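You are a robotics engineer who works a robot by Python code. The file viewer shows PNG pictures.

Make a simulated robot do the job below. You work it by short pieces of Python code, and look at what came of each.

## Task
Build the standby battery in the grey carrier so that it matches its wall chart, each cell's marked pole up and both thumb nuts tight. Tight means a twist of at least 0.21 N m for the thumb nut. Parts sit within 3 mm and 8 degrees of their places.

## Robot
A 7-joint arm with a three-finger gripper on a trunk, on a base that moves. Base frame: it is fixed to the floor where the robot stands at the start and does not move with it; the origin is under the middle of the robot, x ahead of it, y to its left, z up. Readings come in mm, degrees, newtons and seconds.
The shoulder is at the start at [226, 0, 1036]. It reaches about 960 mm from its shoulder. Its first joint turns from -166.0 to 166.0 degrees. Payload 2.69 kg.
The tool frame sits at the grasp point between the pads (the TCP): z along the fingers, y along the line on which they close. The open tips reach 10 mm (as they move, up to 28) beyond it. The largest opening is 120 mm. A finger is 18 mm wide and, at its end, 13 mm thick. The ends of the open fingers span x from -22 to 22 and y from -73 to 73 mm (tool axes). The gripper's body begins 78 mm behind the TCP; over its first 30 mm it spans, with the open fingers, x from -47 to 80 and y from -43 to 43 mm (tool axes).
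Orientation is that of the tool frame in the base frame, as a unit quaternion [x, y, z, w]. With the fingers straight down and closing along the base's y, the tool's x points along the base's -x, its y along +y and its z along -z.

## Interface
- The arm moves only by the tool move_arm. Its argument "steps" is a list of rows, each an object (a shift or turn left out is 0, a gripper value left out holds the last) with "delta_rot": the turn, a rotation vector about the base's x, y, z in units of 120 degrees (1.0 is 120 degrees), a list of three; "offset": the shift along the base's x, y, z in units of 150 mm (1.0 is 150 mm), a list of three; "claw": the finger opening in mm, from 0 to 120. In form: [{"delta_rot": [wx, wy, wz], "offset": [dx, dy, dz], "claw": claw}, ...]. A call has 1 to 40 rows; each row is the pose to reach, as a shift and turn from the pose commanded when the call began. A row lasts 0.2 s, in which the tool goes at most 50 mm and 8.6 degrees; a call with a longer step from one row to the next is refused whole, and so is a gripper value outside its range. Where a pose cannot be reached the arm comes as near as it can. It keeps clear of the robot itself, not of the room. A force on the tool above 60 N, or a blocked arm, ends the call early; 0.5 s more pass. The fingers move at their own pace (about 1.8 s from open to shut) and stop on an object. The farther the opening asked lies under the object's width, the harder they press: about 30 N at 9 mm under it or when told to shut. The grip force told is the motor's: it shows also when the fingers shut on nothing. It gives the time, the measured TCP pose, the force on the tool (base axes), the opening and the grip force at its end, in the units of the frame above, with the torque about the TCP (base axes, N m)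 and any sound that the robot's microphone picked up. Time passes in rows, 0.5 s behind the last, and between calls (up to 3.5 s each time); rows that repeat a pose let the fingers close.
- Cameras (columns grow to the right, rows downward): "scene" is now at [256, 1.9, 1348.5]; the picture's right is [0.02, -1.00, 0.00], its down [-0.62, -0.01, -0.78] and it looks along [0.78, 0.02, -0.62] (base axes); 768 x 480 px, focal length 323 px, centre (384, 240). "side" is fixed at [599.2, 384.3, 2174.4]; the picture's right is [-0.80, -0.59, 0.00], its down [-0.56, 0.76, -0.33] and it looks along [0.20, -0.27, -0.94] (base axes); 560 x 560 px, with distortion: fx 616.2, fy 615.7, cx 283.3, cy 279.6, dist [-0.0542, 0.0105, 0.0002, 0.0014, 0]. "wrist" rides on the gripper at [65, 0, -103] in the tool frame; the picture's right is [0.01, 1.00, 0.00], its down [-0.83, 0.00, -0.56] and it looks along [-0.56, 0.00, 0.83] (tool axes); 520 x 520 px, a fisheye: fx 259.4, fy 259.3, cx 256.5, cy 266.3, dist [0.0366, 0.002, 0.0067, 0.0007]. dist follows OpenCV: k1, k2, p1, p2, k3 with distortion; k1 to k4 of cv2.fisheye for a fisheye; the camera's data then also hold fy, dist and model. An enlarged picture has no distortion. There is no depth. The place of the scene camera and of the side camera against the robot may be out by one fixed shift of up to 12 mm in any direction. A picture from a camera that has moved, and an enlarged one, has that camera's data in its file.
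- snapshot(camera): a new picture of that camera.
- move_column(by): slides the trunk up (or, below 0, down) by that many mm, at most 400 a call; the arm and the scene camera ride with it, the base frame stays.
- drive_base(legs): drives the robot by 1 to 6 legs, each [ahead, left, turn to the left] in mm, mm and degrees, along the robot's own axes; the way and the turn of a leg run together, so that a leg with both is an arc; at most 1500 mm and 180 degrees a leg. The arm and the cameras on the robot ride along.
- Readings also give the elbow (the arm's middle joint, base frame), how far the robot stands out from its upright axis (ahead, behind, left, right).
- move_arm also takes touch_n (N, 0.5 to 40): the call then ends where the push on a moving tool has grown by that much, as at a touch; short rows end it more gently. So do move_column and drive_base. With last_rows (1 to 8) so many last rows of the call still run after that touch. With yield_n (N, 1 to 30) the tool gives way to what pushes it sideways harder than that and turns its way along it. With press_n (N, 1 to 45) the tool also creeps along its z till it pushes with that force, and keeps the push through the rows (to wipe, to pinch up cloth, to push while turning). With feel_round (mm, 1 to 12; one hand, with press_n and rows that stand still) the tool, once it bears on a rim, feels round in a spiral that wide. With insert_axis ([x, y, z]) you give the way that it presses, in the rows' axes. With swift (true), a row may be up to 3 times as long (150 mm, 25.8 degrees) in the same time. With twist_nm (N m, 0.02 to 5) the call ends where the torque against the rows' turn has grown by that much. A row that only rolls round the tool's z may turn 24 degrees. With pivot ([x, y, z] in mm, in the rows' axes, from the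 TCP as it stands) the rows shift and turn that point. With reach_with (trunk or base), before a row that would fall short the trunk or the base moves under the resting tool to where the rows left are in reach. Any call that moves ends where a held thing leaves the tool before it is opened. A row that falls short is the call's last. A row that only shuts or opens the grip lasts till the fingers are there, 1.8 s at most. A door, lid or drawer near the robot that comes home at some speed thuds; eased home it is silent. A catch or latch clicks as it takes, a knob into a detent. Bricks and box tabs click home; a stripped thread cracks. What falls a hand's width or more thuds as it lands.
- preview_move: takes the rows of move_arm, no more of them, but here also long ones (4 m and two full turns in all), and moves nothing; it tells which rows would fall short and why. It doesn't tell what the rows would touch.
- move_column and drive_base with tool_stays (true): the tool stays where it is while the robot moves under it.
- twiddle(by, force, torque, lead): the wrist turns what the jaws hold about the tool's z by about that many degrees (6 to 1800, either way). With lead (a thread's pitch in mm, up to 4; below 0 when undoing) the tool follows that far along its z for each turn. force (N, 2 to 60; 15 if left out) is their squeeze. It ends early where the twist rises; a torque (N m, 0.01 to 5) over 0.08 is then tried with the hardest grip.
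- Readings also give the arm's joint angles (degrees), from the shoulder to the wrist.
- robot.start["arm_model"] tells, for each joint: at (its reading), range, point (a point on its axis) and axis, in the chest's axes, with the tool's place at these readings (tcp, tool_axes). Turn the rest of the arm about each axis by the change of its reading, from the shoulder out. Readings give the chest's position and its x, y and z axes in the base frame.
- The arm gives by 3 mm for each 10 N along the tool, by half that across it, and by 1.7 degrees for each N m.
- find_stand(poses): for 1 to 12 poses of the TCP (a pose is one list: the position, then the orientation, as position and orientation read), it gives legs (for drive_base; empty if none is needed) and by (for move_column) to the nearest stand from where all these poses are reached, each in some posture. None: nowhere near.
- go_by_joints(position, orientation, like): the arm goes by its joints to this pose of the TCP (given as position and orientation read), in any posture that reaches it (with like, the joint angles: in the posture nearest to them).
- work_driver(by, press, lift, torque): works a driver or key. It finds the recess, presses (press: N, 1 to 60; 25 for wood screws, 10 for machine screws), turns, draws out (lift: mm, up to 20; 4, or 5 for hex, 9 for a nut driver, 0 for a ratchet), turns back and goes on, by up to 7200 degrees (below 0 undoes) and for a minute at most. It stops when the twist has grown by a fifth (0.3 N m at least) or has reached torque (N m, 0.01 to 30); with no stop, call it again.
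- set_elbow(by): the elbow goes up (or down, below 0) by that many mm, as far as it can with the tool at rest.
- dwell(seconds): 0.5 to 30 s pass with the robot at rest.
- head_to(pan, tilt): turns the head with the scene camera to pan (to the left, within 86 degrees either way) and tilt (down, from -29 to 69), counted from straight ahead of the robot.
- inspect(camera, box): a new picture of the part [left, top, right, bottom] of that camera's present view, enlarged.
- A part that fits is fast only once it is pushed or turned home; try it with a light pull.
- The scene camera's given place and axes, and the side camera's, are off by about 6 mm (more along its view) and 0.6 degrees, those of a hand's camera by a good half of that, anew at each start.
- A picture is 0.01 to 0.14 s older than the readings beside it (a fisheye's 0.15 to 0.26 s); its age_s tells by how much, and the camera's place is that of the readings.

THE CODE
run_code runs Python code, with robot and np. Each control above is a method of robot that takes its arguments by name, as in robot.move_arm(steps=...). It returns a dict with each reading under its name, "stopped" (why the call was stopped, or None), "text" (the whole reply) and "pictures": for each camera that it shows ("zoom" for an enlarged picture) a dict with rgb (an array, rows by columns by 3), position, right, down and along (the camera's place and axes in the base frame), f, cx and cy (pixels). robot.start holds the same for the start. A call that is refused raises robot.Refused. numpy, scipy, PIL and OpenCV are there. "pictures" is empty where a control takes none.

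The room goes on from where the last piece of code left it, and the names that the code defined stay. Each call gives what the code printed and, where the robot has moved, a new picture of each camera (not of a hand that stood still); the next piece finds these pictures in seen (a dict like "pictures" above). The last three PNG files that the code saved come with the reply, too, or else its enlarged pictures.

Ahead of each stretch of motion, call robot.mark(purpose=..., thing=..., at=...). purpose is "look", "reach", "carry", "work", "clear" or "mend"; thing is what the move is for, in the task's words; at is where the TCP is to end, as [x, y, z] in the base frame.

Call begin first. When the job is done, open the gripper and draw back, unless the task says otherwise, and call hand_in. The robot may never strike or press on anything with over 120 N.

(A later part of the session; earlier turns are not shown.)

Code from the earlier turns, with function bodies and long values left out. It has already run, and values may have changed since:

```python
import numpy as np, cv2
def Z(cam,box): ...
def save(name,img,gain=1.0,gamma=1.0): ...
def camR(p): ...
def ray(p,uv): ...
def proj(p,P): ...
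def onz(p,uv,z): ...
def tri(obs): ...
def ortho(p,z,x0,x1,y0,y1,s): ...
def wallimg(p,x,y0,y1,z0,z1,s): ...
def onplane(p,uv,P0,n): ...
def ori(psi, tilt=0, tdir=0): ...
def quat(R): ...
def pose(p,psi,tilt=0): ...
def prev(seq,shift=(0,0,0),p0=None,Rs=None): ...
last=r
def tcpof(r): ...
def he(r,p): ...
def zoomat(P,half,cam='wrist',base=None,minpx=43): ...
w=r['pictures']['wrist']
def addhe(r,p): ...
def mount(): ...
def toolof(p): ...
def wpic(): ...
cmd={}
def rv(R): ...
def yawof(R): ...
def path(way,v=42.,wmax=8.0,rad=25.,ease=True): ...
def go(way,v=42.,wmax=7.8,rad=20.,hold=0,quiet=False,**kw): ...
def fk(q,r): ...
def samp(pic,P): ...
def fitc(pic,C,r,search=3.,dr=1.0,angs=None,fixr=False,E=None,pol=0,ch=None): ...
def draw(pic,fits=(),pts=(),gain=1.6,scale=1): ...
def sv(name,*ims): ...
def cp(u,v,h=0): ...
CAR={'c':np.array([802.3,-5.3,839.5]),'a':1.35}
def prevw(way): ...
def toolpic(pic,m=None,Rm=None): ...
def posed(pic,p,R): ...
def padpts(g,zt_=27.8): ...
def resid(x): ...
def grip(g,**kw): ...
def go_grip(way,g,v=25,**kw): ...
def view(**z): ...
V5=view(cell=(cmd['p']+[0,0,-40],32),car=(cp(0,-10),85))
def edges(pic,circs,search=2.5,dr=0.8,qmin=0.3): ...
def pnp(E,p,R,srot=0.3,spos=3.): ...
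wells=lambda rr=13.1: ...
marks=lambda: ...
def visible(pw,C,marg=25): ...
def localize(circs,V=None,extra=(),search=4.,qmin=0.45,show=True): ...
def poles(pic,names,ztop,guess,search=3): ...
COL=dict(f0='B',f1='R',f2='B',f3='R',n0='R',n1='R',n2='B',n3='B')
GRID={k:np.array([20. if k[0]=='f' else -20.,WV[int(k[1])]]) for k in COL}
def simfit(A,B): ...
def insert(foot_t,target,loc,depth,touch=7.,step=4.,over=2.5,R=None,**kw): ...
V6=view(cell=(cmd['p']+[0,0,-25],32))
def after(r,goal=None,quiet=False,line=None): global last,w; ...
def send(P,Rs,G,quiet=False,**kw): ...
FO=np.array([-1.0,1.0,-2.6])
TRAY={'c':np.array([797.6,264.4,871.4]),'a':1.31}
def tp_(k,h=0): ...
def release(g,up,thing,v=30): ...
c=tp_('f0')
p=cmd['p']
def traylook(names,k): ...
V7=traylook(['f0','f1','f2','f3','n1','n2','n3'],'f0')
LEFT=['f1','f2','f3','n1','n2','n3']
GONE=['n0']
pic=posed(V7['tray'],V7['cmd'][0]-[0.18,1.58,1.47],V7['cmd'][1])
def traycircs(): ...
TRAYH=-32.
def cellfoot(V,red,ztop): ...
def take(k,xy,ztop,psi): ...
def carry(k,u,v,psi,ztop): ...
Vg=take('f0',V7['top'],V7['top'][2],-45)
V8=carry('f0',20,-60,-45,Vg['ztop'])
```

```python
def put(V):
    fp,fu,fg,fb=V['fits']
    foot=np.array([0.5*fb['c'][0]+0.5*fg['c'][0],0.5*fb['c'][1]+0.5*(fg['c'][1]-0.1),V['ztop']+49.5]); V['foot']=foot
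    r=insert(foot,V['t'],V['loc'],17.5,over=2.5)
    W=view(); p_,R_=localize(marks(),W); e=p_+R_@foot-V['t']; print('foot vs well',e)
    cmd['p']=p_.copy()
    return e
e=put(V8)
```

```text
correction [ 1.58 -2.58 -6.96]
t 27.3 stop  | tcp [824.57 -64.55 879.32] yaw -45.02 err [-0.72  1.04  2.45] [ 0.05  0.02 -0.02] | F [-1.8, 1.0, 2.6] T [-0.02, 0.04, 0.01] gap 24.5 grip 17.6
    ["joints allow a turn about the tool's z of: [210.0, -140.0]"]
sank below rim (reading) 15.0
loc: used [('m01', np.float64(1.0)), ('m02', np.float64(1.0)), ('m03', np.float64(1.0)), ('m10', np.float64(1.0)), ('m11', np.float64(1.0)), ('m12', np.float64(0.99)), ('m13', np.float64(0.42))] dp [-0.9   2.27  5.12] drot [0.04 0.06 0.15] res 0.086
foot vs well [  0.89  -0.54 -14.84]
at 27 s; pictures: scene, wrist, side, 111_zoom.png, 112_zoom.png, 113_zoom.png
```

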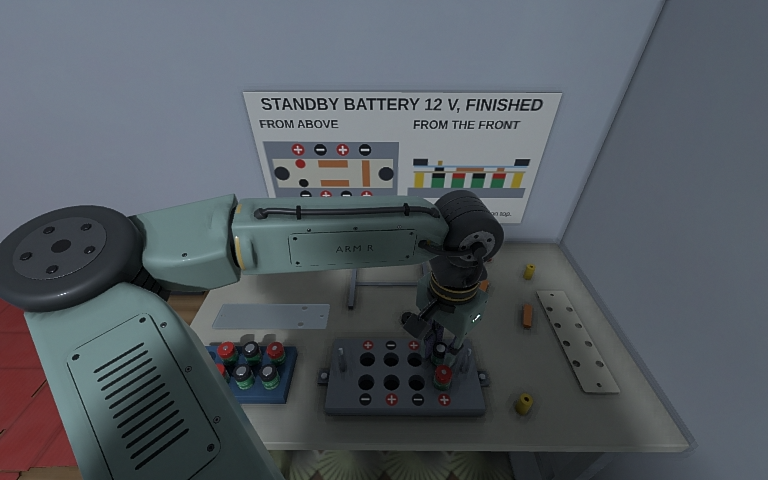

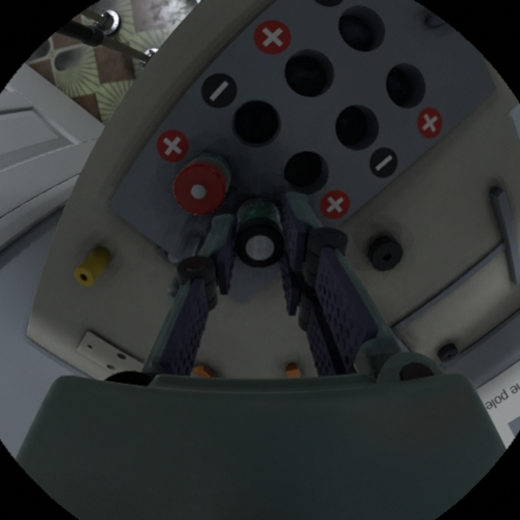

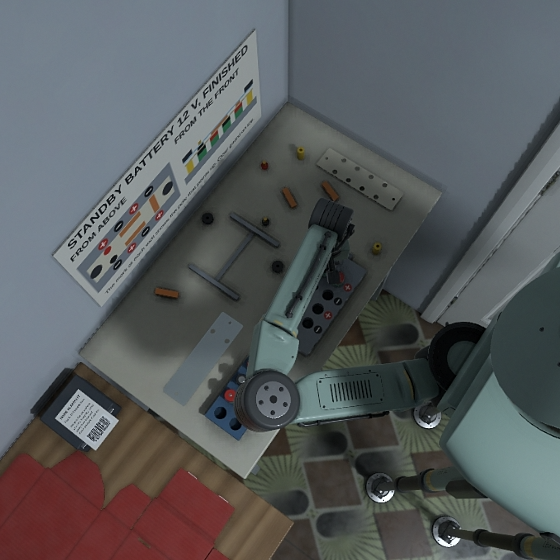

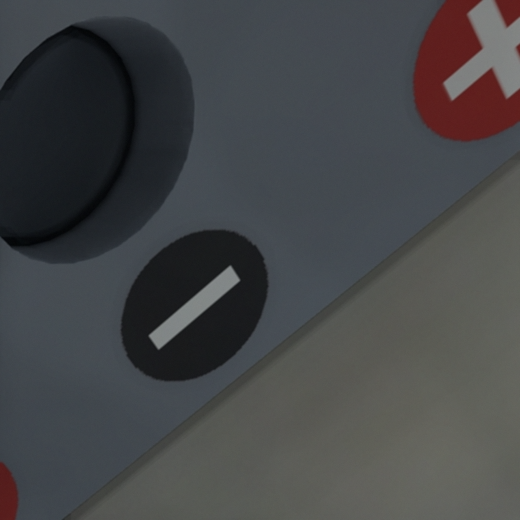

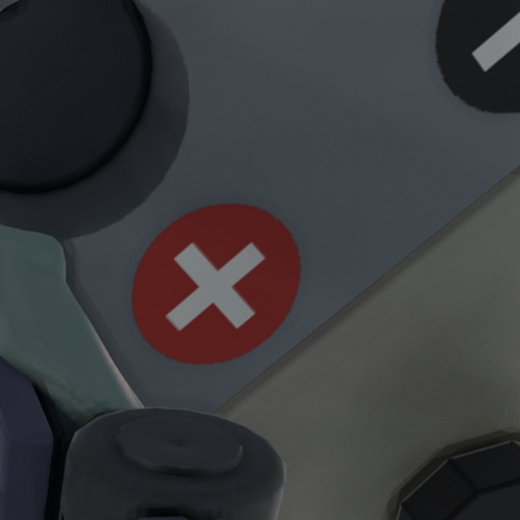

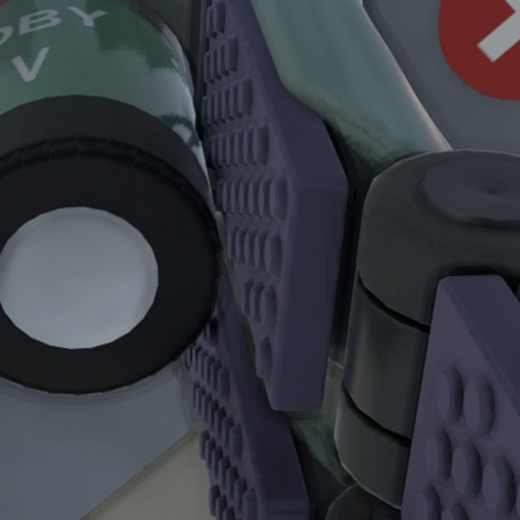

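```python
w=wpic(); print(toolof(w)[0]+FO, w['age_s'])
W=view(cell=(cmd['p']+[0,0,-25],32)); p_,R_=localize(marks(),W); print(p_,p_+R_@V8['foot']-V8['t'])
tp=toolpic(W['cell']); fp=fitc(tp,(0,0.3,V8['ztop']),7.03,search=3,dr=.6,pol=1,ch=[0,1,0]); print(fp['c'],fp['r'])
sv('a.png',draw(W['cell'],gain=2))
```

```text
[824.34 -65.1  879.75] 0.219
loc: used [('m01', np.float64(1.0)), ('m02', np.float64(1.0)), ('m03', np.float64(1.0)), ('m10', np.float64(1.0)), ('m11', np.float64(1.0)), ('m12', np.float64(0.99)), ('m13', np.float64(0.52))] dp [-0.23  0.09  0.3 ] drot [-0.12 -0.15  0.12] res 0.090
[824.16 -63.23 882.3 ] [  0.87  -0.6  -14.54]
[-0.41  0.4   7.84] 7.036797517926897
at 27 s; pictures: a.png
```

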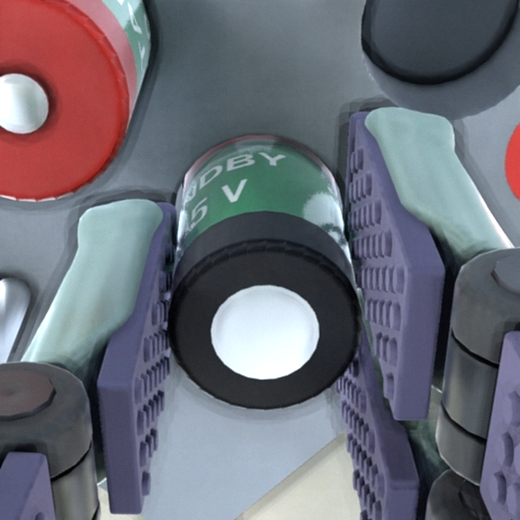

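```python
cmd['p']=np.array([825.5,-64.27,877.5])
TOFF=np.array([0.3,1.2,0.8]); COFF={45:np.array([0,0,0.]),-45:np.array([1.3,-1.1,0.6])}
def fetch(k,psi):
    c=tp_(k)+TOFF; p=cmd['p'].copy(); psi0=yawof(cmd['R'])
    robot.mark(purpose='reach',thing=('plus' if COL[k]=='R' else 'minus')+'-up cell',at=[float(c[0]),float(c[1]),float(c[2]+7)])
    P,Rs,G=path([((p[0],p[1]+12,942),psi0+(psi-psi0)*.05,38),((c[0],c[1]-30,942),psi-(psi-psi0)*.03,38),((c[0],c[1],918),psi,38)],v=40,wmax=7.8,rad=18)
    for z in (908,896,886,c[2]+8.5,c[2]+7,c[2]+7): P.append(np.array([c[0],c[1],z]));Rs.append(Rs[-1]);G.append(38)
    P.append(P[-1]);Rs.append(Rs[-1]);G.append(16)
    r=send(P,Rs,G)
    assert 23.5<r['finger_gap']<26 and not r['stopped']
    LEFT.remove(k)
    V={}
    try:
        p_,R_=localize(traycircs(),V,search=3.5); V['ztop']=p_[2]-TRAY['c'][2]
    except Exception as ex: print('no loc',ex); V['ztop']=7.2
    print('cell top at z_t %.2f'%V['ztop'])
    return V
def carry(k,u,v,psi,ztop):
    t=cp(u,v); a=t+COFF[psi]; p=cmd['p'].copy(); zh=a[2]+49.5+ztop+6.5
    robot.mark(purpose='carry',thing=('plus' if COL[k]=='R' else 'minus')+'-up cell',at=[float(t[0]),float(t[1]),878.])
    r=go([(p+[0,0,22],None,None),((p[0],p[1],945),None,None),((p[0]+(a[0]-p[0])*.1,p[1]-30,964),None,None),((a[0],a[1]+18,964),psi,None),((a[0],a[1],950),psi,None),((a[0],a[1],zh),psi,None)],v=34,rad=16,hold=3)
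    V=view(cell=(cmd['p']+[0,0,-35],30))
    localize(marks(),V)
    tp=cellfoot(V,COL[k]=='R',ztop); V['t']=t; V['ztop']=ztop
    sv('a.png',draw(tp,V['fits'],gain=2))
    GONE.append(k)
    return V
def insert(foot_t,target,loc,depth,touch=7.,step=4.,over=2.5,R=None,hold=2,**kw):
    p_,R_=loc; fw_=p_+R_@np.array(foot_t); d=np.array(target)-fw_; h=-d[2]
    print('correction',d)
    p0=cmd['p'].copy(); R=cmd['R'] if R is None else R
    zs_=[h*0.45,h*0.8]+list(np.arange(h+1.0,h+depth+over-1,step))+[h+depth+over]*(1+hold)
    P=[p0+[d[0],d[1],-z] for z in zs_]
    return send(P,[R]*len(P),[cmd['g']]*len(P),touch_n=touch,**kw)
def put(V):
    fp,fu,fg,fb=V['fits']
    foot=np.array([0.5*fb['c'][0]+0.5*fg['c'][0],0.5*fb['c'][1]+0.5*(fg['c'][1]-0.1),V['ztop']+49.5]); V['foot']=foot
    r=insert(foot,V['t'],V['loc'],17.5,over=1.5)
    W=view(cell=(cmd['p']+[0,0,-25],32)); p_,R_=localize(marks(),W); e=p_+R_@foot-V['t']; print('foot vs well',e)
    if r['stopped']: cmd['p'][2]=p_[2]+0.5
    sv('b.png',draw(W['cell'],gain=2))
    return e
release(37,36,'cell')
Vg=fetch('f1',-45)
V9=carry('f1',20,-20,-45,Vg['ztop'])
```

```text
t 33.4 stop  | tcp [818.07 285.32 880.51] yaw -45.08 err [ 0.63 -0.74  1.31] [-0.08  0.04 -0.08] | F [-0.3, 0.4, 0.3] T [-0.02, 0.03, -0.06] gap 24.6 grip 24.5
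    ['mean force: [-0.23, -0.26, -0.02]', "joints allow a turn about the tool's z of: [140.0, -160.0]"]
loc: used [('f2', np.float64(0.42)), ('f3', np.float64(0.43)), ('n1', np.float64(1.0)), ('n2', np.float64(1.0)), ('n3', np.float64(1.0)), ('wn0', np.float64(0.64)), ('wf0', np.float64(0.86))] dp [ 0.57 -0.94  0.87] drot [-0.   -0.12  0.11] res 0.062
cell top at z_t 8.67
t 37.0 stop  | tcp [822.86 -25.73 905.8 ] yaw -45.07 err [-1.2  -1.61  1.03] [-0.02 -0.11 -0.07] | F [1.3, 0.2, -0.8] T [-0.02, 0.01, -0.02] gap 24.6 grip 23.8
    ['mean force: [0.01, 0.14, -0.81]', "joints allow a turn about the tool's z of: [200.0, -150.0]"]
loc: used [('m00', np.float64(1.0)), ('m01', np.float64(1.0)), ('m02', np.float64(1.0)), ('m03', np.float64(1.0)), ('m10', np.float64(1.0)), ('m11', np.float64(1.0)), ('m12', np.float64(0.43)), ('m13', np.float64(0.48))] dp [-1.03  0.08  0.42] drot [-0.05 -0.26  0.16] res 0.058
  pole (array([0.47, 0.31, 8.67]), 'r 3.52 q 1.00')
  band1 (array([ 0.47,  0.23, 20.07]), 'r 12.80 q 0.98')
  band2 (array([ 0.65,  0.02, 47.97]), 'r 12.80 q 1.00')
  foot (array([ 0.67, -0.09, 57.57]), 'r 12.70 q 1.00')
at 37 s; pictures: scene, wrist, side, a.png
```

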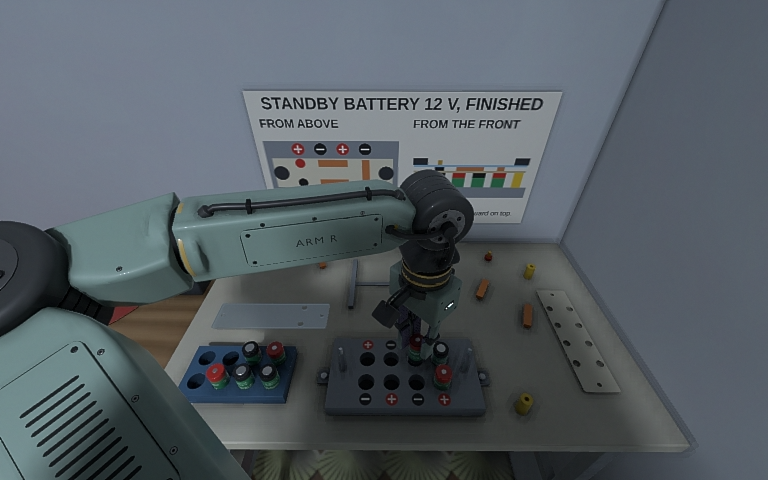

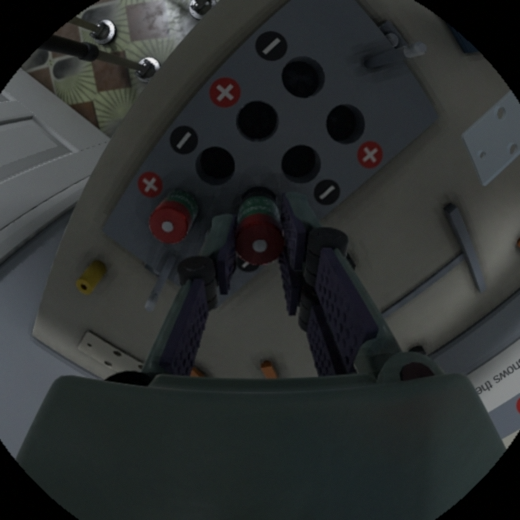

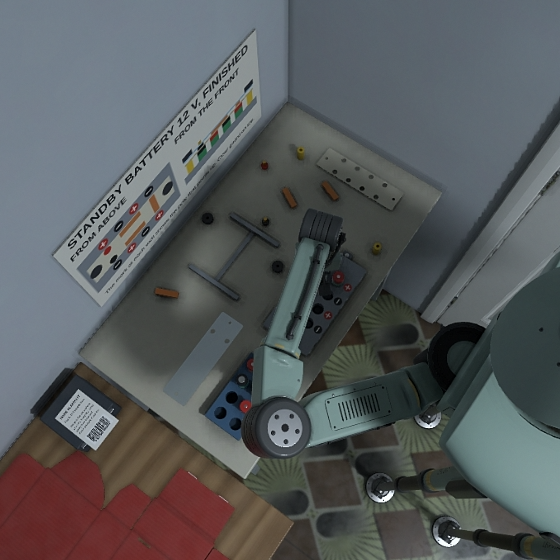

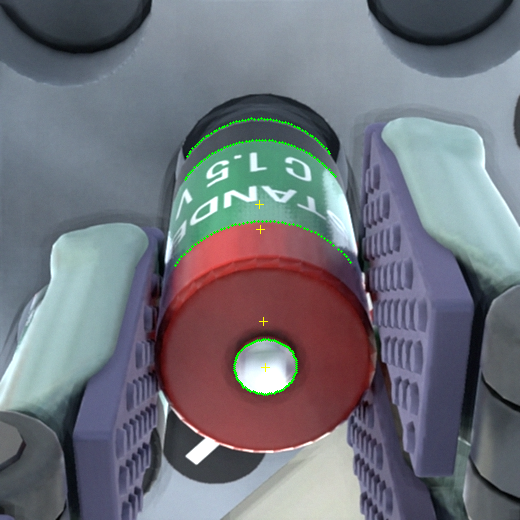

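```python
e=put(V9)
```

```text
correction [-0.01  0.67 -7.52]
t 39.2 stop  | tcp [823.81 -24.4  880.99] yaw -45.09 err [-0.25 -0.95  2.74] [ 0.02 -0.01 -0.09] | F [-0.3, 0.6, 2.1] T [0.0, 0.0, -0.01] gap 24.6 grip 24.3
    ['mean force: [-0.88, 0.32, 2.61]', "joints allow a turn about the tool's z of: [200.0, -150.0]"]
loc: used [('m00', np.float64(1.0)), ('m01', np.float64(1.0)), ('m02', np.float64(1.0)), ('m03', np.float64(1.0)), ('m10', np.float64(1.0)), ('m11', np.float64(1.0)), ('m12', np.float64(0.37)), ('m13', np.float64(0.9))] dp [-0.51  0.35  1.47] drot [ 0.05 -0.29  0.19] res 0.064
foot vs well [  0.54   0.38 -17.95]
at 39 s; pictures: scene, wrist, side, b.png
```

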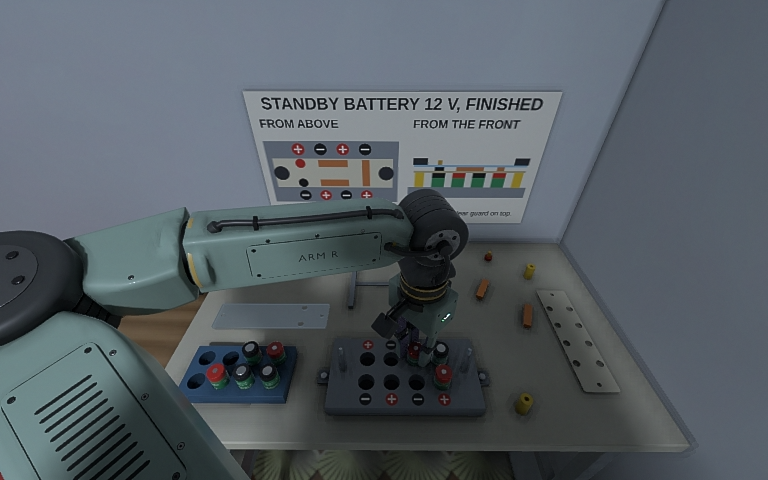

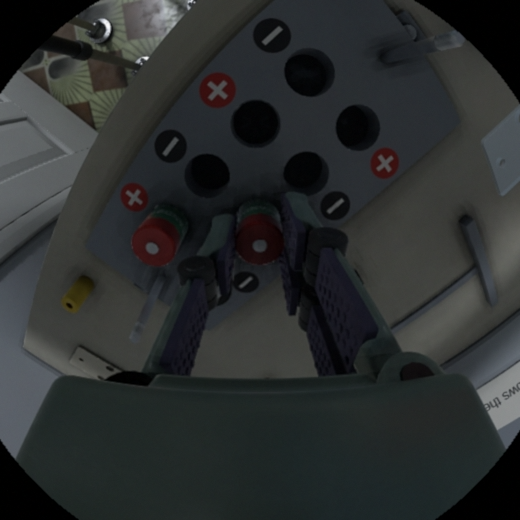

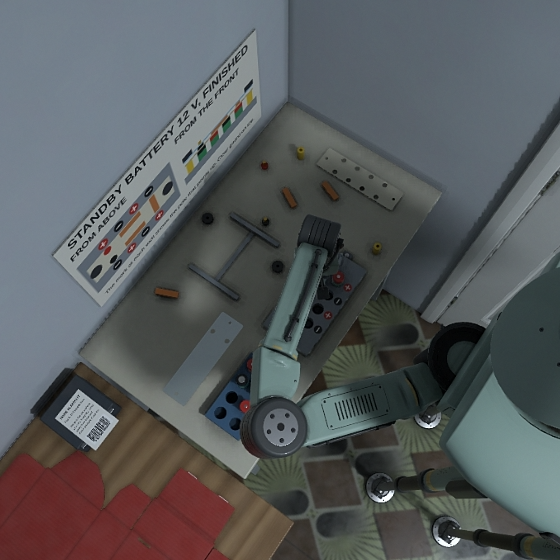

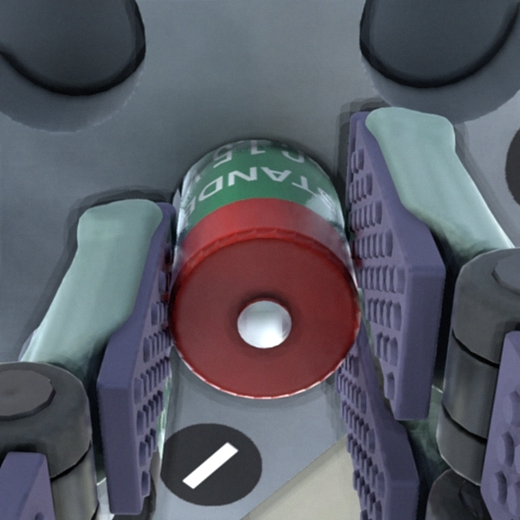

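```python
TOFF=np.array([0.,1.2,0.]); COFF={45:np.array([0,0,0.]),-45:np.array([0.7,-0.6,0.])}
release(37,36,'cell')
Vg=fetch('f2',-45)
V10=carry('f2',-20,-20,45,Vg['ztop'])
```

```text
t 44.6 stop  | tcp [817.72 244.68 878.21] yaw -45.20 err [-0.34 -1.39 -0.19] [ 0.18 -0.09 -0.2 ] | F [0.0, 0.4, -0.2] T [0.0, 0.0, -0.02] gap 24.8 grip 24.2
    ['mean force: [-0.16, -0.37, 0.15]', "joints allow a turn about the tool's z of: [150.0, -160.0]"]
loc: used [('f3', np.float64(0.47)), ('n1', np.float64(1.0)), ('n2', np.float64(1.0)), ('n3', np.float64(1.0)), ('wn0', np.float64(0.89)), ('wf0', np.float64(0.98)), ('wf1', np.float64(0.84))] dp [ 0.14 -1.62 -0.73] drot [-0.06 -0.21  0.15] res 0.062
cell top at z_t 6.27
t 48.9 stop  | tcp [782.38 -24.74 900.8 ] yaw 44.93 err [-0.4  -0.77 -0.97] [ 0.03 -0.21 -0.07] | F [0.3, 0.3, -0.9] T [-0.03, 0.01, -0.03] gap 24.8 grip 23.8
    ['mean force: [-0.05, 0.07, -1.08]', "joints allow a turn about the tool's z of: [300.0, -50.0]"]
loc: used [('m00', np.float64(0.81)), ('m01', np.float64(0.54)), ('m02', np.float64(0.83)), ('m03', np.float64(1.0)), ('m10', np.float64(1.0)), ('m11', np.float64(0.84)), ('m12', np.float64(0.3)), ('m13', np.float64(0.61))] dp [ 0.14  0.24 -1.76] drot [ 0.15 -0.24  0.1 ] res 0.074
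  pole (array([0.7 , 0.48, 6.27]), 'r 7.01 q 1.00')
  band1 (array([ 0.33,  0.43, 16.87]), 'r 12.80 q 1.00')
  band2 (array([ 0.59,  0.04, 44.57]), 'r 12.80 q 1.00')
  foot (array([ 0.95, -0.1 , 54.27]), 'r 12.70 q 1.00')
at 49 s; pictures: scene, wrist, side, a.png
```

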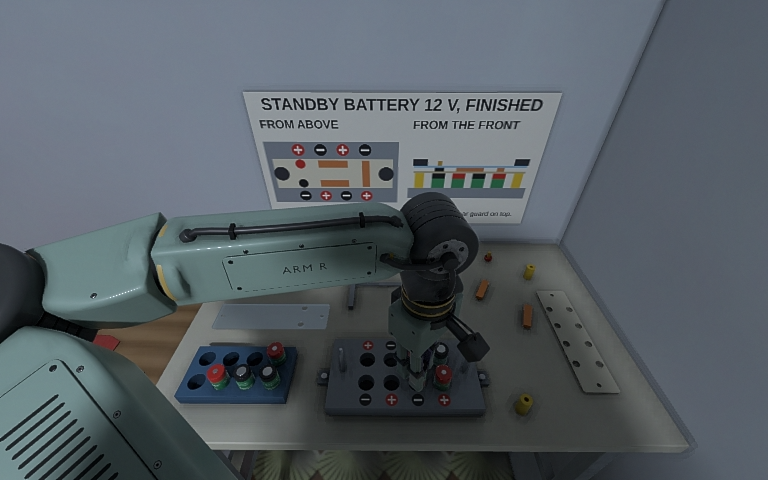

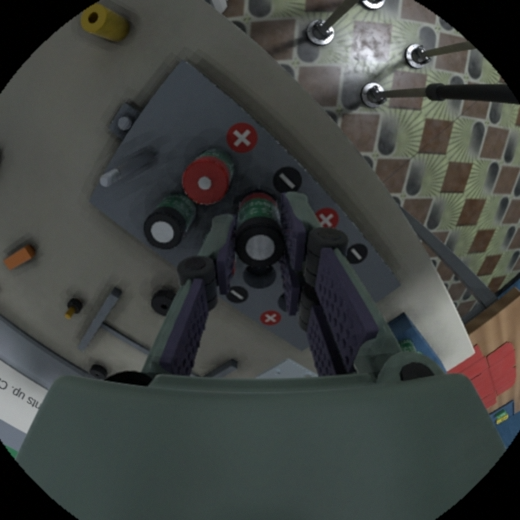

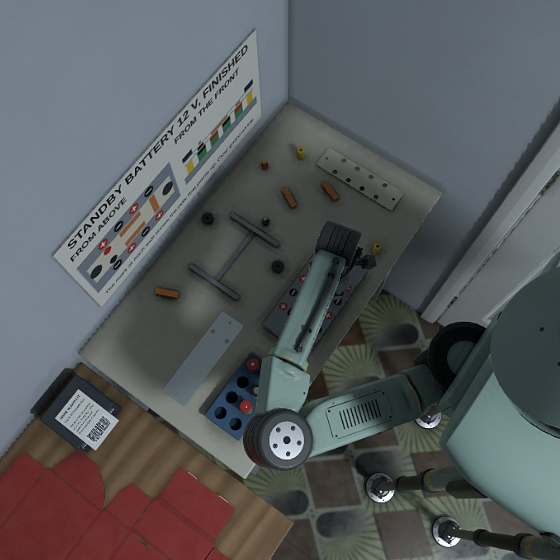

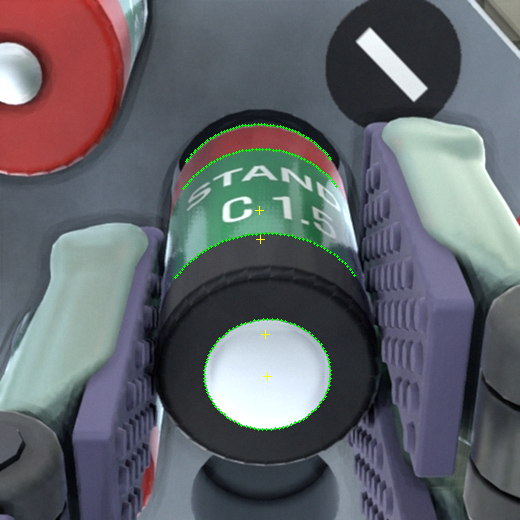

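```python
e=put(V10)
assert e[2]<-16.8 and np.hypot(*e[:2])<1.5
release(37,36,'cell')
TOFF=np.array([0.3,0.8,0.5])
Vg=fetch('n1',45)
V11=carry('n1',-20,20,45,Vg['ztop'])
```

```text
correction [ 0.12  0.21 -4.74]
t 51.1 stop  | tcp [782.56 -24.5  878.59] yaw 44.91 err [-0.33 -0.74  0.56] [ 0.   -0.11 -0.09] | F [0.4, -1.1, -1.0] T [-0.01, -0.03, -0.01] gap 24.8 grip 23.7
    ['mean force: [0.8, -0.52, -0.14]', "joints allow a turn about the tool's z of: [300.0, -50.0]"]
loc: used [('m00', np.float64(0.79)), ('m01', np.float64(0.41)), ('m02', np.float64(0.72)), ('m03', np.float64(1.0)), ('m10', np.float64(1.0)), ('m11', np.float64(1.0)), ('m12', np.float64(0.44)), ('m13', np.float64(0.39))] dp [-0.19  0.87 -0.58] drot [ 0.18 -0.28  0.06] res 0.075
foot vs well [ -0.29   0.65 -17.82]
t 56.7 stop  | tcp [777.96 284.23 879.61] yaw 44.94 err [ 0.52 -0.51  0.71] [-0.09 -0.12 -0.06] | F [0.2, 0.1, 0.1] T [-0.03, 0.01, 0.01] gap 25.2 grip 23.9
    ['mean force: [0.14, -0.24, -0.23]', "joints allow a turn about the tool's z of: [240.0, -110.0]"]
loc: used [('f3', np.float64(1.0)), ('n2', np.float64(1.0)), ('n3', np.float64(1.0)), ('wn0', np.float64(0.43)), ('wf0', np.float64(0.91)), ('wf1', np.float64(0.43)), ('wf2', np.float64(0.92))] dp [ 0.07 -1.28  0.29] drot [ 0.08 -0.22  0.03] res 0.065
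cell top at z_t 7.79
t 60.0 stop  | tcp [779.73  15.15 904.7 ] yaw 44.94 err [-2.1  -0.88  1.4 ] [ 0.04 -0.2  -0.06] | F [-0.3, 0.1, -0.5] T [0.02, -0.01, 0.0] gap 25.2 grip 23.5
    ['mean force: [0.25, -0.15, -1.07]', "joints allow a turn about the tool's z of: [290.0, -60.0]"]
loc: used [('m00', np.float64(0.51)), ('m01', np.float64(0.89)), ('m02', np.float64(1.0)), ('m03', np.float64(1.0)), ('m10', np.float64(0.79)), ('m11', np.float64(0.42)), ('m12', np.float64(0.48)), ('m13', np.float64(0.59))] dp [-2.13  0.84  0.93] drot [ 0.16 -0.27  0.08] res 0.073
  pole (array([-0.08,  0.14,  7.79]), 'r 3.52 q 1.00')
  band1 (array([-0.02,  0.18, 19.19]), 'r 12.80 q 1.00')
  band2 (array([ 0.2 ,  0.37, 47.09]), 'r 12.80 q 0.80')
  foot (array([ 0.23,  0.36, 56.69]), 'r 12.70 q 1.00')
at 60 s; pictures: scene, wrist, side, b.png, a.png
```

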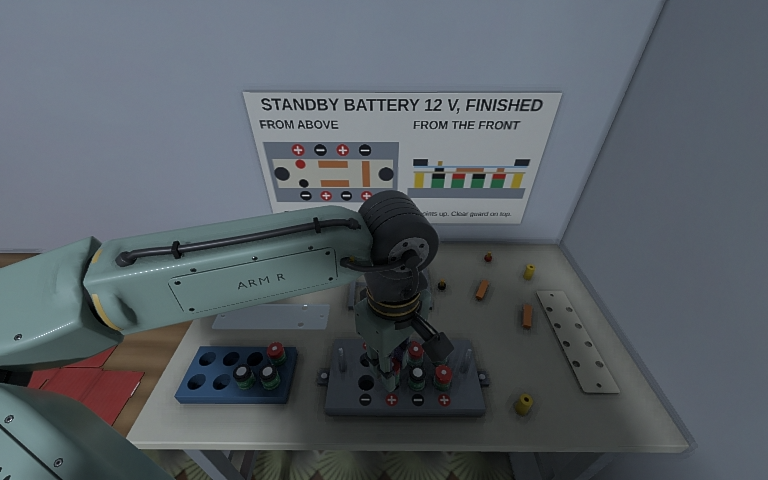

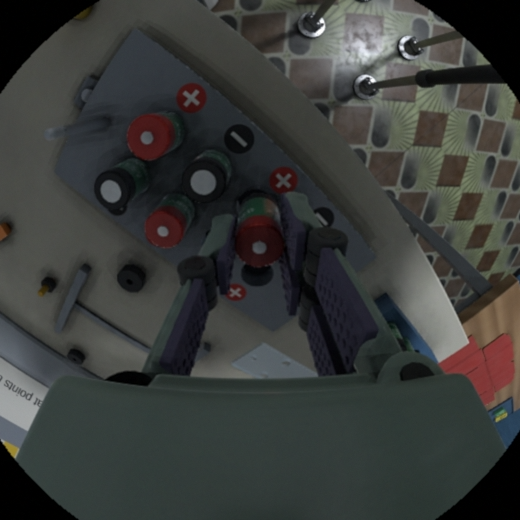

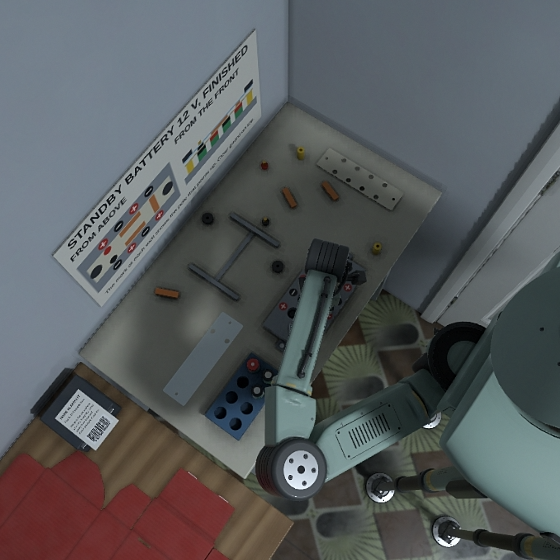

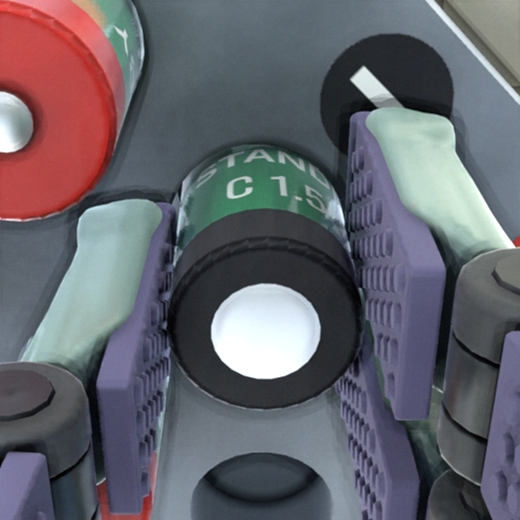

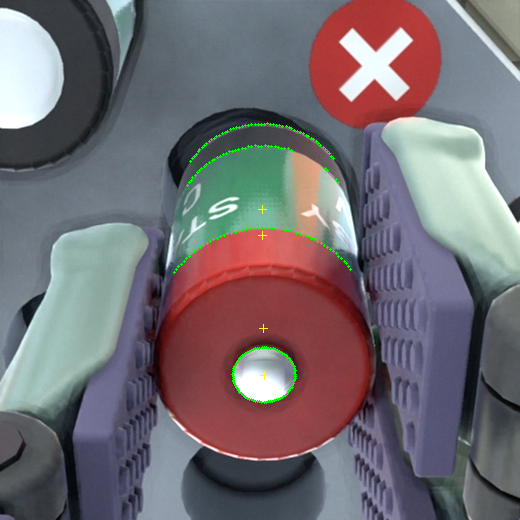

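```python
def approach(V,foot,target,above=2.,circs=None):
    p_,R_=V['loc']; d=np.array(target)-(p_+R_@foot); print('correction',d)
    p0=cmd['p'].copy(); q=p0+[d[0],d[1],d[2]+above]
    send([p0+[d[0],d[1],(d[2]+above)*.5],q,q,q],[cmd['R']]*4,[cmd['g']]*4)
    localize(marks() if circs is None else circs,V); p_,R_=V['loc']; print('left',np.array(target)-(p_+R_@foot))
def footof(V):
    fp,fu,fg,fb=V['fits']; return np.array([0.5*fb['c'][0]+0.5*fg['c'][0],0.5*fb['c'][1]+0.5*(fg['c'][1]-0.1),V['ztop']+49.5])
approach(V11,footof(V11),V11['t'],2.5)
e=put(V11)
```

```text
correction [ 2.23 -1.07 -7.43]
t 60.9 stop  | tcp [783.76  14.6  899.5 ] yaw 44.84 err [-0.31 -0.35  1.13] [ 0.04 -0.2  -0.16] | F [0.2, -0.5, -0.8] T [0.01, -0.01, 0.01] gap 25.2 grip 23.6
    ['mean force: [-0.6, 0.49, -0.89]', "joints allow a turn about the tool's z of: [290.0, -60.0]"]
loc: used [('m00', np.float64(0.54)), ('m01', np.float64(0.82)), ('m02', np.float64(1.0)), ('m03', np.float64(1.0)), ('m10', np.float64(0.89)), ('m11', np.float64(0.46)), ('m12', np.float64(0.56)), ('m13', np.float64(0.51))] dp [-1.61  0.64  0.26] drot [ 0.19 -0.24  0.06] res 0.064
left [-0.48  0.18 -1.82]
correction [-0.48  0.18 -1.82]
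t 63.1 stop  | tcp [782.96  14.94 879.93] yaw 44.81 err [-0.63 -0.19  2.39] [-0.02 -0.23 -0.19] | F [-0.8, 0.2, 2.7] T [0.03, 0.0, 0.03] gap 25.2 grip 23.7
    ['mean force: [-0.5, -0.72, 2.53]', "joints allow a turn about the tool's z of: [290.0, -60.0]"]
loc: used [('m00', np.float64(0.47)), ('m01', np.float64(0.71)), ('m02', np.float64(1.0)), ('m03', np.float64(1.0)), ('m10', np.float64(1.0)), ('m11', np.float64(0.42)), ('m12', np.float64(0.59)), ('m13', np.float64(0.51))] dp [-1.06  1.14  0.96] drot [ 0.04 -0.32  0.03] res 0.073
foot vs well [  0.63   0.36 -18.29]
at 63 s; pictures: scene, wrist, side, b.png
```

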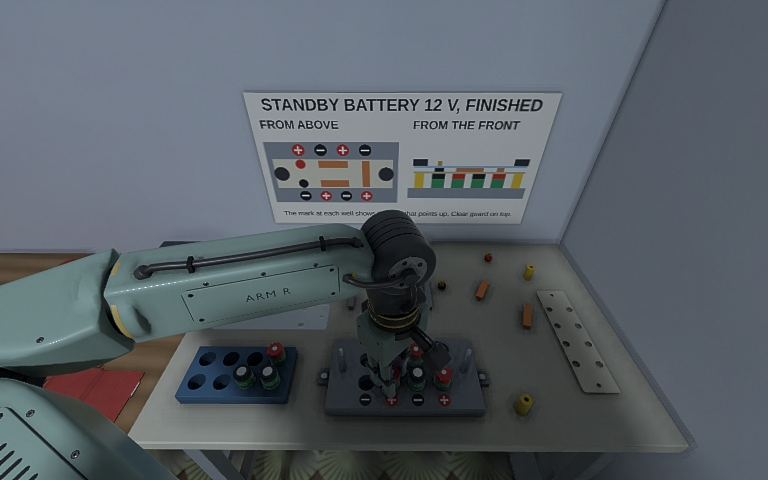

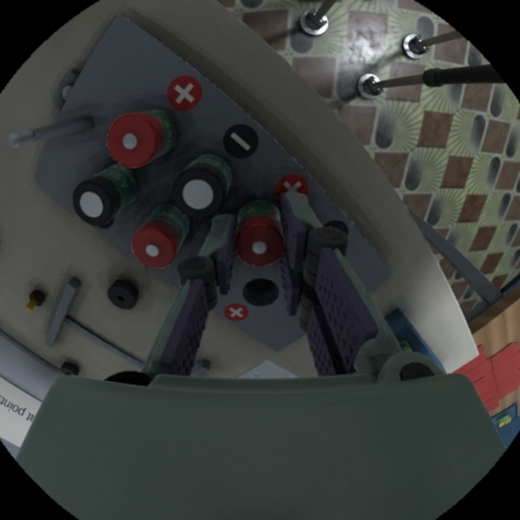

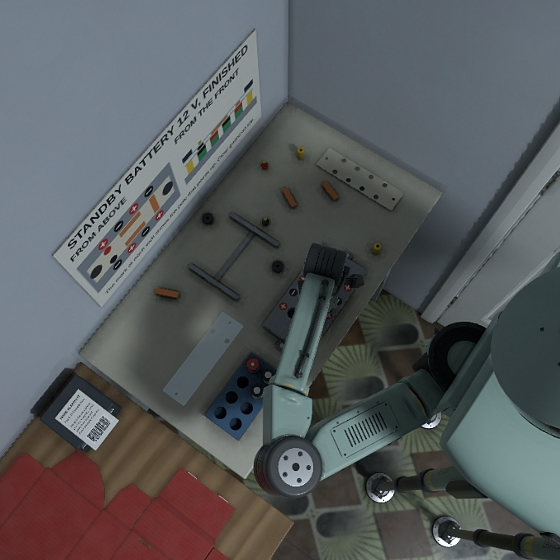

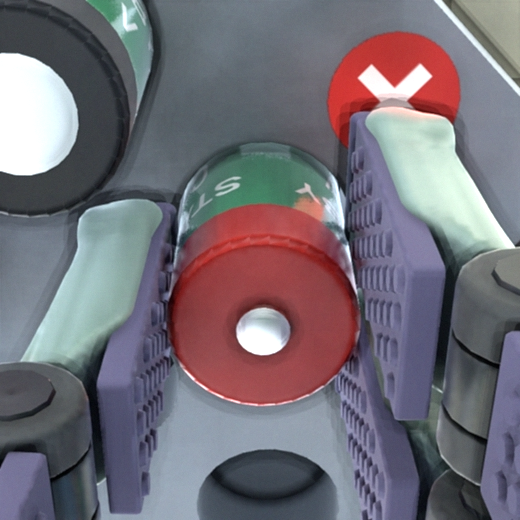

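```python
TOFF=np.array([0.,1.2,0.3]); COFF={45:np.array([0.8,-0.6,0.]),-45:np.array([0.9,-0.6,0.])}
def put2(V):
    foot=footof(V); p_,R_=V['loc']; d=V['t']-(p_+R_@foot)
    assert all(f is not None and f['q']>0.6 for f in V['fits']) and len(V['E'])>=4
    if np.hypot(*d[:2])>2.2: approach(V,foot,V['t'],2.5)
    e=put(V); assert e[2]<-16.8 and np.hypot(*e[:2])<1.6,e
    return e
release(37,36,'cell')
Vg=fetch('n2',-45)
V12=carry('n2',20,20,-45,Vg['ztop'])
put2(V12)
release(37,36,'cell')
Vg=fetch('f3',-45)
V13=carry('f3',20,60,-45,Vg['ztop'])
```

```text
t 69.8 stop  | tcp [777.86 245.2  879.27] yaw -45.11 err [-0.2   0.05  0.57] [-0.1  -0.21 -0.11] | F [-0.6, -0.6, 0.5] T [0.03, 0.03, 0.02] gap 24.6 grip 26.1
    ['mean force: [0.03, -0.1, 0.09]', "joints allow a turn about the tool's z of: [150.0, -140.0]"]
loc: used [('f3', np.float64(0.93)), ('n3', np.float64(0.37)), ('wn0', np.float64(0.98)), ('wf0', np.float64(1.0)), ('wf1', np.float64(0.78)), ('wf2', np.float64(0.4)), ('wn1', np.float64(0.82))] dp [-0.14 -0.08 -0.29] drot [-0.32 -0.53 -0.06] res 0.074
cell top at z_t 7.01
t 72.9 stop  | tcp [823.83  14.29 903.68] yaw -45.16 err [ 1.11 -2.08  1.17] [ 0.01 -0.21 -0.16] | F [-0.4, 0.2, -0.1] T [-0.01, 0.0, -0.01] gap 24.6 grip 26.4
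    ['mean force: [-0.27, -0.1, -1.07]', "joints allow a turn about the tool's z of: [200.0, -70.0]"]
loc: used [('m00', np.float64(1.0)), ('m01', np.float64(1.0)), ('m02', np.float64(1.0)), ('m03', np.float64(1.0)), ('m10', np.float64(1.0)), ('m11', np.float64(0.47)), ('m12', np.float64(0.39)), ('m13', np.float64(0.37))] dp [ 0.51 -0.41  0.45] drot [ 0.1  -0.4   0.07] res 0.069
  pole (array([-0.73,  0.65,  7.01]), 'r 7.02 q 1.00')
  band1 (array([-1.08,  0.53, 17.61]), 'r 12.80 q 1.00')
  band2 (array([-0.8 , -0.16, 45.31]), 'r 12.80 q 1.00')
  foot (array([-0.44, -0.42, 55.01]), 'r 12.70 q 1.00')
correction [-2.    1.59 -6.95]
t 73.8 stop  | tcp [820.24  17.51 898.36] yaw -45.07 err [-0.48 -0.45  0.3 ] [ 0.01 -0.17 -0.07] | F [-0.8, 0.1, -1.0] T [0.04, 0.0, 0.01] gap 24.6 grip 26.6
    ['mean force: [-0.41, -0.29, -0.88]', "joints allow a turn about the tool's z of: [200.0, -70.0]"]
loc: used [('m00', np.float64(1.0)), ('m01', np.float64(1.0)), ('m02', np.float64(1.0)), ('m03', np.float64(1.0)), ('m10', np.float64(1.0)), ('m11', np.float64(0.34)), ('m12', np.float64(0.52)), ('m13', np.float64(0.54))] dp [-0.27  0.85 -0.22] drot [ 0.06 -0.29  0.12] res 0.056
left [ 0.88 -1.22 -1.83]
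correction [ 0.88 -1.22 -1.83]
t 76.0 stop  | tcp [821.51  17.01 878.8 ] yaw -45.14 err [-0.09  0.27  1.57] [ 0.09 -0.33 -0.14] | F [0.2, 0.7, 2.7] T [0.05, 0.01, 0.0] gap 24.6 grip 26.5
    ['mean force: [0.01, 0.48, 2.82]', "joints allow a turn about the tool's z of: [190.0, -100.0]"]
loc: used [('m00', np.float64(1.0)), ('m01', np.float64(1.0)), ('m02', np.float64(1.0)), ('m03', np.float64(1.0)), ('m10', np.float64(1.0)), ('m11', np.float64(0.49)), ('m12', np.float64(0.79)), ('m13', np.float64(0.52))] dp [-0.71  1.34  0.78] drot [ 0.08 -0.44  0.09] res 0.060
foot vs well [ -0.3   0.5 -18. ]
t 81.2 stop  | tcp [819.1  204.85 878.82] yaw -45.17 err [ 0.13 -1.22  0.12] [ 0.04 -0.22 -0.17] | F [-0.8, 0.2, -0.3] T [-0.02, 0.02, 0.05] gap 24.8 grip 24.1
    ['mean force: [0.14, 0.02, -0.04]', "joints allow a turn about the tool's z of: [160.0, -140.0]"]
loc: used [('n3', np.float64(1.0)), ('wn0', np.float64(1.0)), ('wf0', np.float64(1.0)), ('wf1', np.float64(0.99)), ('wf2', np.float64(0.86)), ('wn1', np.float64(0.94)), ('wn2', np.float64(0.64))] dp [-0.38 -1.52 -0.3 ] drot [-0.04 -0.34 -0.01] res 0.065
cell top at z_t 7.00
t 83.9 stop  | tcp [820.15  56.61 902.74] yaw -45.11 err [-1.63  0.26  0.23] [-0.08 -0.14 -0.11] | F [0.0, -0.3, -0.2] T [0.03, 0.0, -0.03] gap 24.8 grip 24.2
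    ['mean force: [0.22, 0.21, -0.75]', "joints allow a turn about the tool's z of: [190.0, -60.0]"]
loc: used [('m00', np.float64(1.0)), ('m01', np.float64(1.0)), ('m02', np.float64(1.0)), ('m03', np.float64(1.0)), ('m10', np.float64(0.44)), ('m11', np.float64(0.64)), ('m12', np.float64(0.51)), ('m13', np.float64(0.41))] dp [-1.34  2.17 -0.58] drot [ 0.01 -0.09  0.05] res 0.078
  pole (array([0.18, 0.32, 7.  ]), 'r 3.52 q 1.00')
  band1 (array([ 0.19,  0.27, 18.4 ]), 'r 12.80 q 1.00')
  band2 (array([ 0.34,  0.21, 46.3 ]), 'r 12.80 q 1.00')
  foot (array([ 0.34,  0.14, 55.9 ]), 'r 12.70 q 1.00')
at 84 s; pictures: scene, wrist, side, b.png, a.png
```

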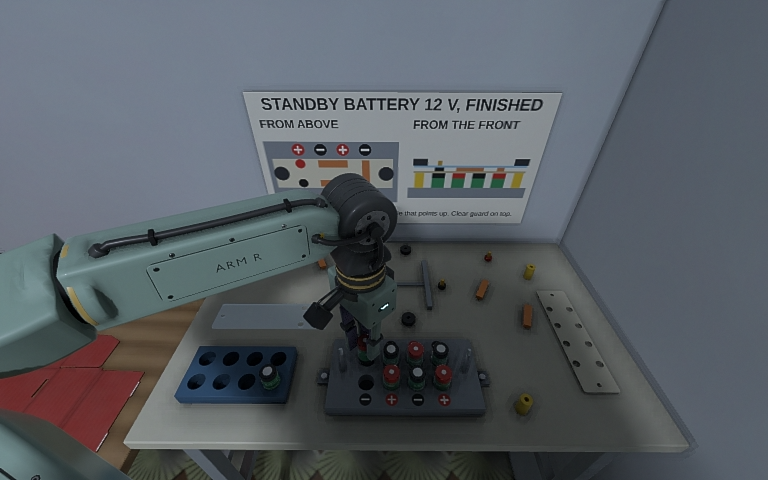

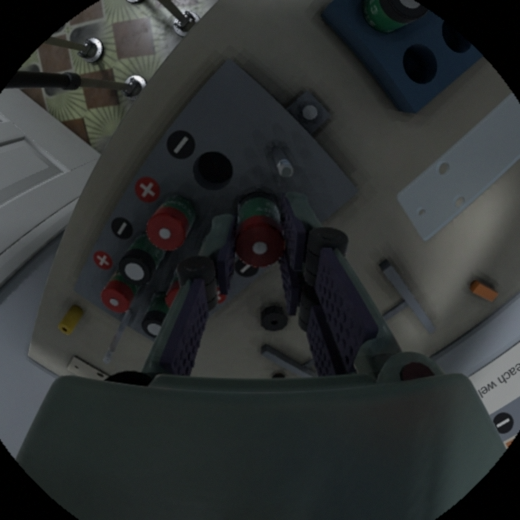

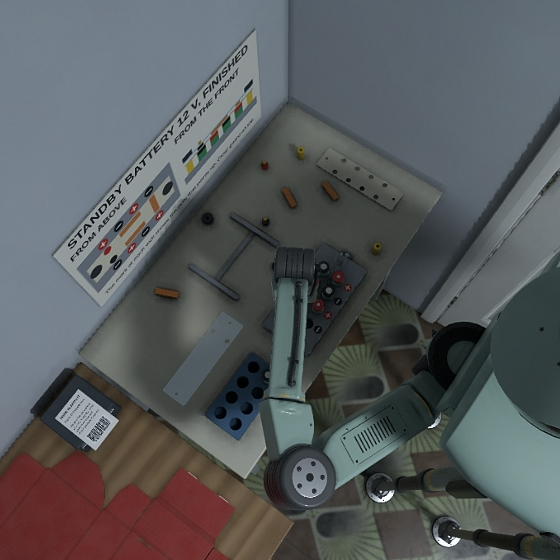

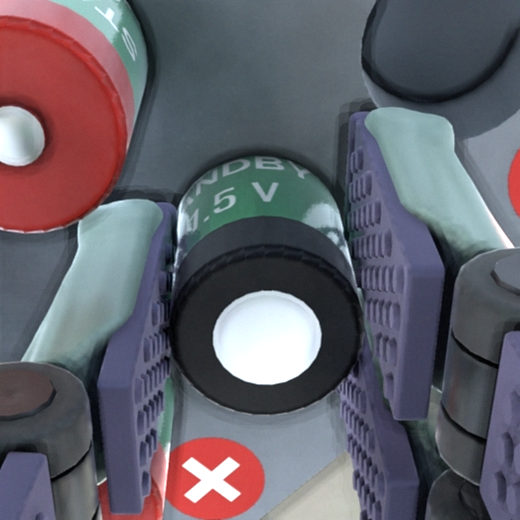

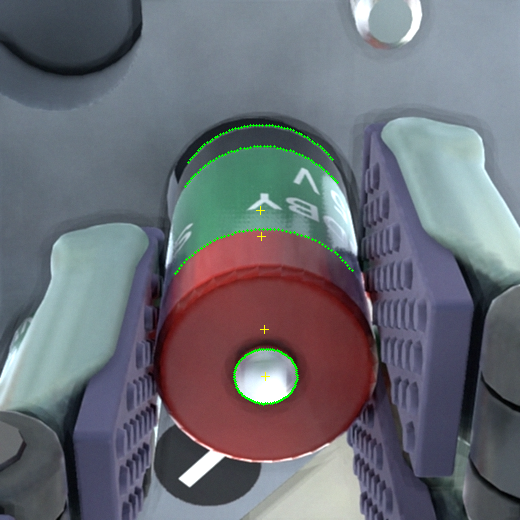

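```python
ST=np.array([-0.7,1.0,-0.3]); cmd['p']=cmd['p']+ST; FO=FO+np.array([-0.3,1.2,-0.8])
TRAY['c']=TRAY['c']+np.array([-0.7,2.1,0]); TOFF=np.zeros(3); COFF={45:np.zeros(3),-45:np.zeros(3)}
def settle(V,k=0.4):
    p_,R_=V['loc']; V['loc']=(cmd['p']+k*(p_-cmd['p']),R_)
def put2(V):
    assert all(f is not None and f['q']>0.6 for f in V['fits']) and len(V['E'])>=4
    settle(V); e=put(V); assert e[2]<-16.8 and np.hypot(*e[:2])<1.6,e
    return e
put2(V13)
release(37,36,'cell')
Vg=fetch('n3',45)
V14=carry('n3',-20,60,45,Vg['ztop'])
```

```text
correction [ 0.12 -1.21 -6.09]
t 86.1 stop  | tcp [821.81  57.5  878.03] yaw -45.10 err [0.6  1.36 0.92] [ 0.03 -0.23 -0.1 ] | F [-0.3, -0.6, 2.5] T [0.02, 0.0, -0.03] gap 24.8 grip 24.6
    ['mean force: [0.26, 0.46, 1.95]', "joints allow a turn about the tool's z of: [190.0, -80.0]"]
loc: used [('m00', np.float64(1.0)), ('m01', np.float64(1.0)), ('m02', np.float64(1.0)), ('m03', np.float64(1.0)), ('m10', np.float64(0.48)), ('m11', np.float64(0.98)), ('m12', np.float64(0.52)), ('m13', np.float64(0.32))] dp [-0.21  0.91  0.83] drot [-0.07 -0.36  0.07] res 0.063
foot vs well [  0.32   0.36 -18.06]
t 92.4 stop  | tcp [777.23 206.18 879.05] yaw 45.01 err [-1.04  0.12  0.65] [-0.17 -0.18  0.01] | F [-0.3, 0.3, 1.2] T [0.0, -0.01, -0.01] gap 25.3 grip 24.5
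    ['mean force: [-0.06, -0.01, -0.17]', "joints allow a turn about the tool's z of: [250.0, -80.0]"]
loc: used [('wn0', np.float64(0.43)), ('wf0', np.float64(0.36)), ('wf1', np.float64(0.59)), ('wf2', np.float64(0.9)), ('wn1', np.float64(0.5)), ('wn2', np.float64(0.4)), ('wf3', np.float64(0.61))] dp [ 0.38  0.78 -1.75] drot [ 0.41 -0.24  0.47] res 0.167
cell top at z_t 5.25
t 95.1 stop  | tcp [779.52  56.84 901.36] yaw 44.98 err [-1.37  0.83  0.61] [-0.1  -0.25 -0.02] | F [0.4, 0.1, -0.8] T [0.0, 0.01, 0.03] gap 25.3 grip 24.7
    ['mean force: [0.07, 0.27, -1.04]', "joints allow a turn about the tool's z of: [280.0, -40.0]"]
loc: used [('m00', np.float64(0.84)), ('m01', np.float64(1.0)), ('m02', np.float64(1.0)), ('m03', np.float64(1.0)), ('m10', np.float64(0.4)), ('m11', np.float64(0.71)), ('m12', np.float64(0.49)), ('m13', np.float64(0.6))] dp [-1.27  0.28  0.27] drot [ 0.05 -0.36  0.22] res 0.064
  pole (array([0.07, 0.3 , 5.25]), 'r 6.88 q 1.00')
  band1 (array([-0.64,  0.25, 15.85]), 'r 12.80 q 0.96')
  band2 (array([-0.49, -0.34, 43.55]), 'r 12.80 q 1.00')
  foot (array([-0.16, -0.54, 53.25]), 'r 12.70 q 1.00')
at 95 s; pictures: scene, wrist, side, b.png, a.png
```

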